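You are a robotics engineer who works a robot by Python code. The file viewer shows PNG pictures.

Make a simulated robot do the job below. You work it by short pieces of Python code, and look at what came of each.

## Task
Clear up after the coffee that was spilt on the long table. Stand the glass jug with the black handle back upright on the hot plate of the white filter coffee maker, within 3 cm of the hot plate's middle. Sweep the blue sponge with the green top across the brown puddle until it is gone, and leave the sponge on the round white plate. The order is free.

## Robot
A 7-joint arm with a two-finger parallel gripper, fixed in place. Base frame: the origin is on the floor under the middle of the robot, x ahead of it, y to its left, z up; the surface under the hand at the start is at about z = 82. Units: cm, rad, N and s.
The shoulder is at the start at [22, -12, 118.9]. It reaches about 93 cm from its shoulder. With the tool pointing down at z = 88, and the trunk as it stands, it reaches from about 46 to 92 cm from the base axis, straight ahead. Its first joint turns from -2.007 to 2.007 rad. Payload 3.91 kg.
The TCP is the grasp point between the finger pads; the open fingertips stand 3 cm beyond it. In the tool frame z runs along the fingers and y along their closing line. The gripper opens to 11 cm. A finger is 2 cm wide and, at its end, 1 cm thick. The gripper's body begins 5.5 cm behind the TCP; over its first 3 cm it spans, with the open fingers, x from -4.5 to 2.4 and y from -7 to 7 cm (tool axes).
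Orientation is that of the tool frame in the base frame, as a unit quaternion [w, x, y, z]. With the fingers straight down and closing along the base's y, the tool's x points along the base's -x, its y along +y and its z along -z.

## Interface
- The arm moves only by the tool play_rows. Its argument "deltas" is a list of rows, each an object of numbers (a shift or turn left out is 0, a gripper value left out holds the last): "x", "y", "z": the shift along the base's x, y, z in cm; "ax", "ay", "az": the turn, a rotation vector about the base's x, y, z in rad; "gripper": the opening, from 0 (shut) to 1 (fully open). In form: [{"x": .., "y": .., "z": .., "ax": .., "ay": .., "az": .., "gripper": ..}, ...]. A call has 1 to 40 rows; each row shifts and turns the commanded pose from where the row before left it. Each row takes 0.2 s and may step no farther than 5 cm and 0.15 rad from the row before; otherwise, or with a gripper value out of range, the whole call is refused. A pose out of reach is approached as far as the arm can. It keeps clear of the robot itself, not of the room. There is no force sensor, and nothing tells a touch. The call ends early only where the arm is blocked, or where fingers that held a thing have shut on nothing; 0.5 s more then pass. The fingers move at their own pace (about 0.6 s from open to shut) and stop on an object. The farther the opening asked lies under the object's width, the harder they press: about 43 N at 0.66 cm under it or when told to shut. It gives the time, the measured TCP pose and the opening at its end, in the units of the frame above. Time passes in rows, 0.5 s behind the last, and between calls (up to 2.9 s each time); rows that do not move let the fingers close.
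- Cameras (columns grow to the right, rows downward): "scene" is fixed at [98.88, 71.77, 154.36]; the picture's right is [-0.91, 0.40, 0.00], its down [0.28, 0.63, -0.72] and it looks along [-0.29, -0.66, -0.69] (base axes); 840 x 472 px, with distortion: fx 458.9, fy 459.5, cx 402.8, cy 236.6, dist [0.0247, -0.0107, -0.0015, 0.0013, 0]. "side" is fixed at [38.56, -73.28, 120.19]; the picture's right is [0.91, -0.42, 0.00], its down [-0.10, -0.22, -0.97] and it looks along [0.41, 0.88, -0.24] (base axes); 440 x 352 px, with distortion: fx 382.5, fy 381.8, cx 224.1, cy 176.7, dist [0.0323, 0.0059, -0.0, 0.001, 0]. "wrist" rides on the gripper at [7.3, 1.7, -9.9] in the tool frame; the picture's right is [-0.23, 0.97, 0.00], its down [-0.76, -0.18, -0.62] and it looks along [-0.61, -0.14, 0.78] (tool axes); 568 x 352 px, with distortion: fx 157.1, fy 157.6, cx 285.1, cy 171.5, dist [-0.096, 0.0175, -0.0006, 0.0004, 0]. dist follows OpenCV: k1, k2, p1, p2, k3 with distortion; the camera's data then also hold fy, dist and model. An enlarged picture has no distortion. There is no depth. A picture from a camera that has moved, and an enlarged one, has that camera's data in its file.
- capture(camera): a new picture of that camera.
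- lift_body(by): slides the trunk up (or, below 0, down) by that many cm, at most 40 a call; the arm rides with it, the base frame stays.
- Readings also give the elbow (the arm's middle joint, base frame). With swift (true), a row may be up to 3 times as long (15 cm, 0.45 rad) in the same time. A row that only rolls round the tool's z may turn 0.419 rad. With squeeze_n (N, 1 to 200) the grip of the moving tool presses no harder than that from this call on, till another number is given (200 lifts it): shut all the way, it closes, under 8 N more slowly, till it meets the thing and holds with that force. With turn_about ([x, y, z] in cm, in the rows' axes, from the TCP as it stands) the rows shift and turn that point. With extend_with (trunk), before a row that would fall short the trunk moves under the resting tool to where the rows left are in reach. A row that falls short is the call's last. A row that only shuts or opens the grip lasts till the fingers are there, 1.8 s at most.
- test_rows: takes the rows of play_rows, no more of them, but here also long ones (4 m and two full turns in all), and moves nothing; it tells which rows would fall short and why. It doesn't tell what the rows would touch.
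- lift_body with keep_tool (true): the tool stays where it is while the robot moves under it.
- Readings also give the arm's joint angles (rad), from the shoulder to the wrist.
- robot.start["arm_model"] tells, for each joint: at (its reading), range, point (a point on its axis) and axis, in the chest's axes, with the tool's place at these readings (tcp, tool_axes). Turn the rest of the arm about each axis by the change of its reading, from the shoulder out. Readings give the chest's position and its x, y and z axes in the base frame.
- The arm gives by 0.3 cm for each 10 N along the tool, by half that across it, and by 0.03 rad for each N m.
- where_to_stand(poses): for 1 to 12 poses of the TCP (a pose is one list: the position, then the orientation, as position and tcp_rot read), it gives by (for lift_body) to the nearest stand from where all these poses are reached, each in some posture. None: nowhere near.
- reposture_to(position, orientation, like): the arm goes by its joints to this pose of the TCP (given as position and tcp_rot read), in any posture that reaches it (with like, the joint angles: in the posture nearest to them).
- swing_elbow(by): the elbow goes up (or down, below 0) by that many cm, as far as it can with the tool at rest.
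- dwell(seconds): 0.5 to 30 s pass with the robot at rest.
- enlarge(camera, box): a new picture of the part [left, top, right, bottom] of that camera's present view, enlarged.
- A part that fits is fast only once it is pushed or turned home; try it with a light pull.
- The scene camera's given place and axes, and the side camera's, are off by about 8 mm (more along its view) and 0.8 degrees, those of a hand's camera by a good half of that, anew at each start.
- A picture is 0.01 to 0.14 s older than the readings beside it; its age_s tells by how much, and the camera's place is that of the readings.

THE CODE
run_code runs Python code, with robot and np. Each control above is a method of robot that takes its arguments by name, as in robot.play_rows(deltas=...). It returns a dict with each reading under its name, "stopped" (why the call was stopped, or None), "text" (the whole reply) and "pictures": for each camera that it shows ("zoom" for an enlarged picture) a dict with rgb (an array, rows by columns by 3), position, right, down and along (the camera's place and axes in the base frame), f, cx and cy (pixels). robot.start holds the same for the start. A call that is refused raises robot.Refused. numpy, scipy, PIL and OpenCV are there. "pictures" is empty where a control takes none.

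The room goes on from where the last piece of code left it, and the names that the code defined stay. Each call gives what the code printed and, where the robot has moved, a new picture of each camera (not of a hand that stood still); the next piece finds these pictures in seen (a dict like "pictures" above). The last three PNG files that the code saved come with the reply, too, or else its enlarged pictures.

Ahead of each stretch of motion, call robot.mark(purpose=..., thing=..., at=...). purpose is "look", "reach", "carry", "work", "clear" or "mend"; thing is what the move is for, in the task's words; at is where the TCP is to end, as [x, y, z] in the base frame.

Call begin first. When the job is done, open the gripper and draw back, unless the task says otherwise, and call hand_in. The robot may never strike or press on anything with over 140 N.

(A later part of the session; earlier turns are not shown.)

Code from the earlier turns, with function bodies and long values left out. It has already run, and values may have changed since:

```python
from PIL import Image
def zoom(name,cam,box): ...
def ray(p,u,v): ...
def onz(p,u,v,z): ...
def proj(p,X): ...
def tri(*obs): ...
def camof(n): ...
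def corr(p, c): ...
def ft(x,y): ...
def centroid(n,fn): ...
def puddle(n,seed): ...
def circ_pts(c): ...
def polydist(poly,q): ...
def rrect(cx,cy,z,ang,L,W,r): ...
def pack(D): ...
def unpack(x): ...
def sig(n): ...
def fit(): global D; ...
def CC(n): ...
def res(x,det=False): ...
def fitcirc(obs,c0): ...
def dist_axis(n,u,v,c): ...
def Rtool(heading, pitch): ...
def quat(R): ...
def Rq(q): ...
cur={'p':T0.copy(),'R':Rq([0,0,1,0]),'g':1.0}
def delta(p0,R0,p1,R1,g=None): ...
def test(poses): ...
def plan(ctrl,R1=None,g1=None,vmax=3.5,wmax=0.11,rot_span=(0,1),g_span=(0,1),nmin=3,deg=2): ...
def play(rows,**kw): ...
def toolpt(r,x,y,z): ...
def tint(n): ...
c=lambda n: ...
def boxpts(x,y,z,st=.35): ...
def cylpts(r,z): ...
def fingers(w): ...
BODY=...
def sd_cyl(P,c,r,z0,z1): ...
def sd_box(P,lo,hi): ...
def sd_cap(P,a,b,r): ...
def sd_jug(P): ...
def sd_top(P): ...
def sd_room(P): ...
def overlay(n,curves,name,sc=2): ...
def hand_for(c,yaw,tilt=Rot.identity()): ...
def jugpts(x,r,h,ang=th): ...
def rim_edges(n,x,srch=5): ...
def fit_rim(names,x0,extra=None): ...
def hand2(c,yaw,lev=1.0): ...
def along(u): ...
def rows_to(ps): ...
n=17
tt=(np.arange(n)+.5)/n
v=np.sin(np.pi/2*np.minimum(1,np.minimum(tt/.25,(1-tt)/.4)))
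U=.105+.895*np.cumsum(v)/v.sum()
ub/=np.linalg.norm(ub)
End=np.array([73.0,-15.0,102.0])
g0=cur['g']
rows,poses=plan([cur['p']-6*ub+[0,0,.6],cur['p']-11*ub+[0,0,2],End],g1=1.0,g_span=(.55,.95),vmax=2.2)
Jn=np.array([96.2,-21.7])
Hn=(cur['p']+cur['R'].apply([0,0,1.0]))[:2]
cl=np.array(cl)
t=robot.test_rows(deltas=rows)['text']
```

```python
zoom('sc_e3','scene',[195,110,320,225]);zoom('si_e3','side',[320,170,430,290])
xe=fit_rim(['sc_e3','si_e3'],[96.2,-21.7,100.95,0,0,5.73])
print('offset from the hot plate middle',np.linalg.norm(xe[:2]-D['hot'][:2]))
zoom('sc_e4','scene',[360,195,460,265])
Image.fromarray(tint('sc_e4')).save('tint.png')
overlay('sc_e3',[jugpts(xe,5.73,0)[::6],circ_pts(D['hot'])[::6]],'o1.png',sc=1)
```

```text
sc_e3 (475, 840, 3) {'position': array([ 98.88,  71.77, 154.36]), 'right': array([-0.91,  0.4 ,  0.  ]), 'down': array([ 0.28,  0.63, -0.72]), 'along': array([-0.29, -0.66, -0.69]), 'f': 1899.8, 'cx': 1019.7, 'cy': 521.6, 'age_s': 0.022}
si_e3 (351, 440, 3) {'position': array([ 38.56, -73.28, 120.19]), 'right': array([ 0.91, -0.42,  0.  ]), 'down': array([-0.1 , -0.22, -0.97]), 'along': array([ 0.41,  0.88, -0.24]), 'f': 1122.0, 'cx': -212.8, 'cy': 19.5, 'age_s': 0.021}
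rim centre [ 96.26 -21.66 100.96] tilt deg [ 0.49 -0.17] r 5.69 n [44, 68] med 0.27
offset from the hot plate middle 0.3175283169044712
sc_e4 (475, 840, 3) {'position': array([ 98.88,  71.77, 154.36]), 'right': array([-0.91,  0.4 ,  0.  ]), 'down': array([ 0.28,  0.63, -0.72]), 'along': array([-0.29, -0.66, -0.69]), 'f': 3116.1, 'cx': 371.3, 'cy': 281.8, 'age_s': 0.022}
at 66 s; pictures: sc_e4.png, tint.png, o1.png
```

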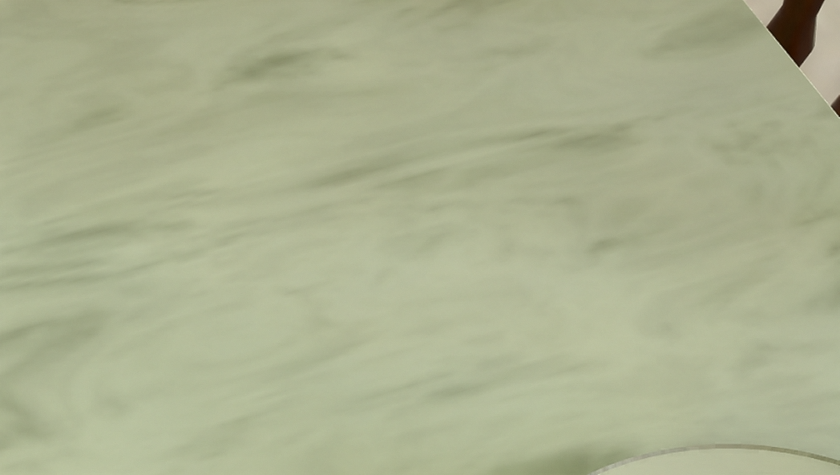

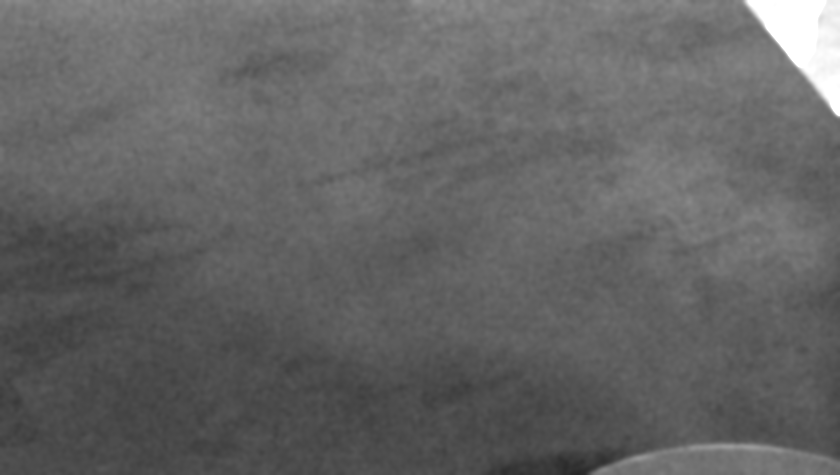

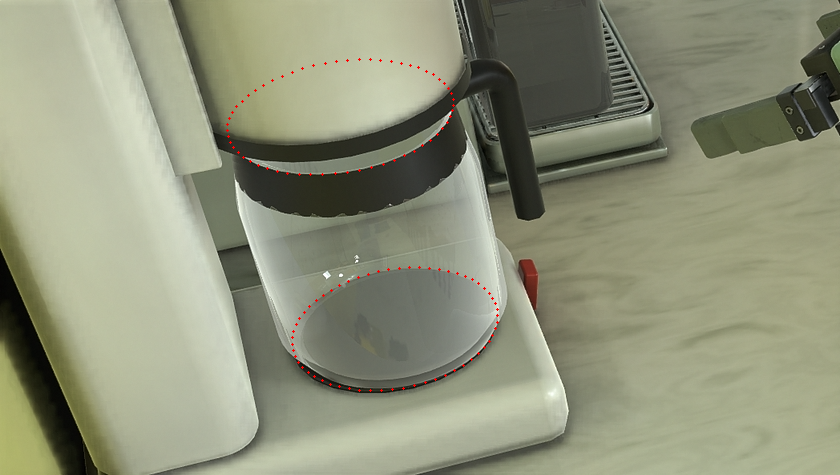

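Request:
hand_in()

```text
Handed in.
```

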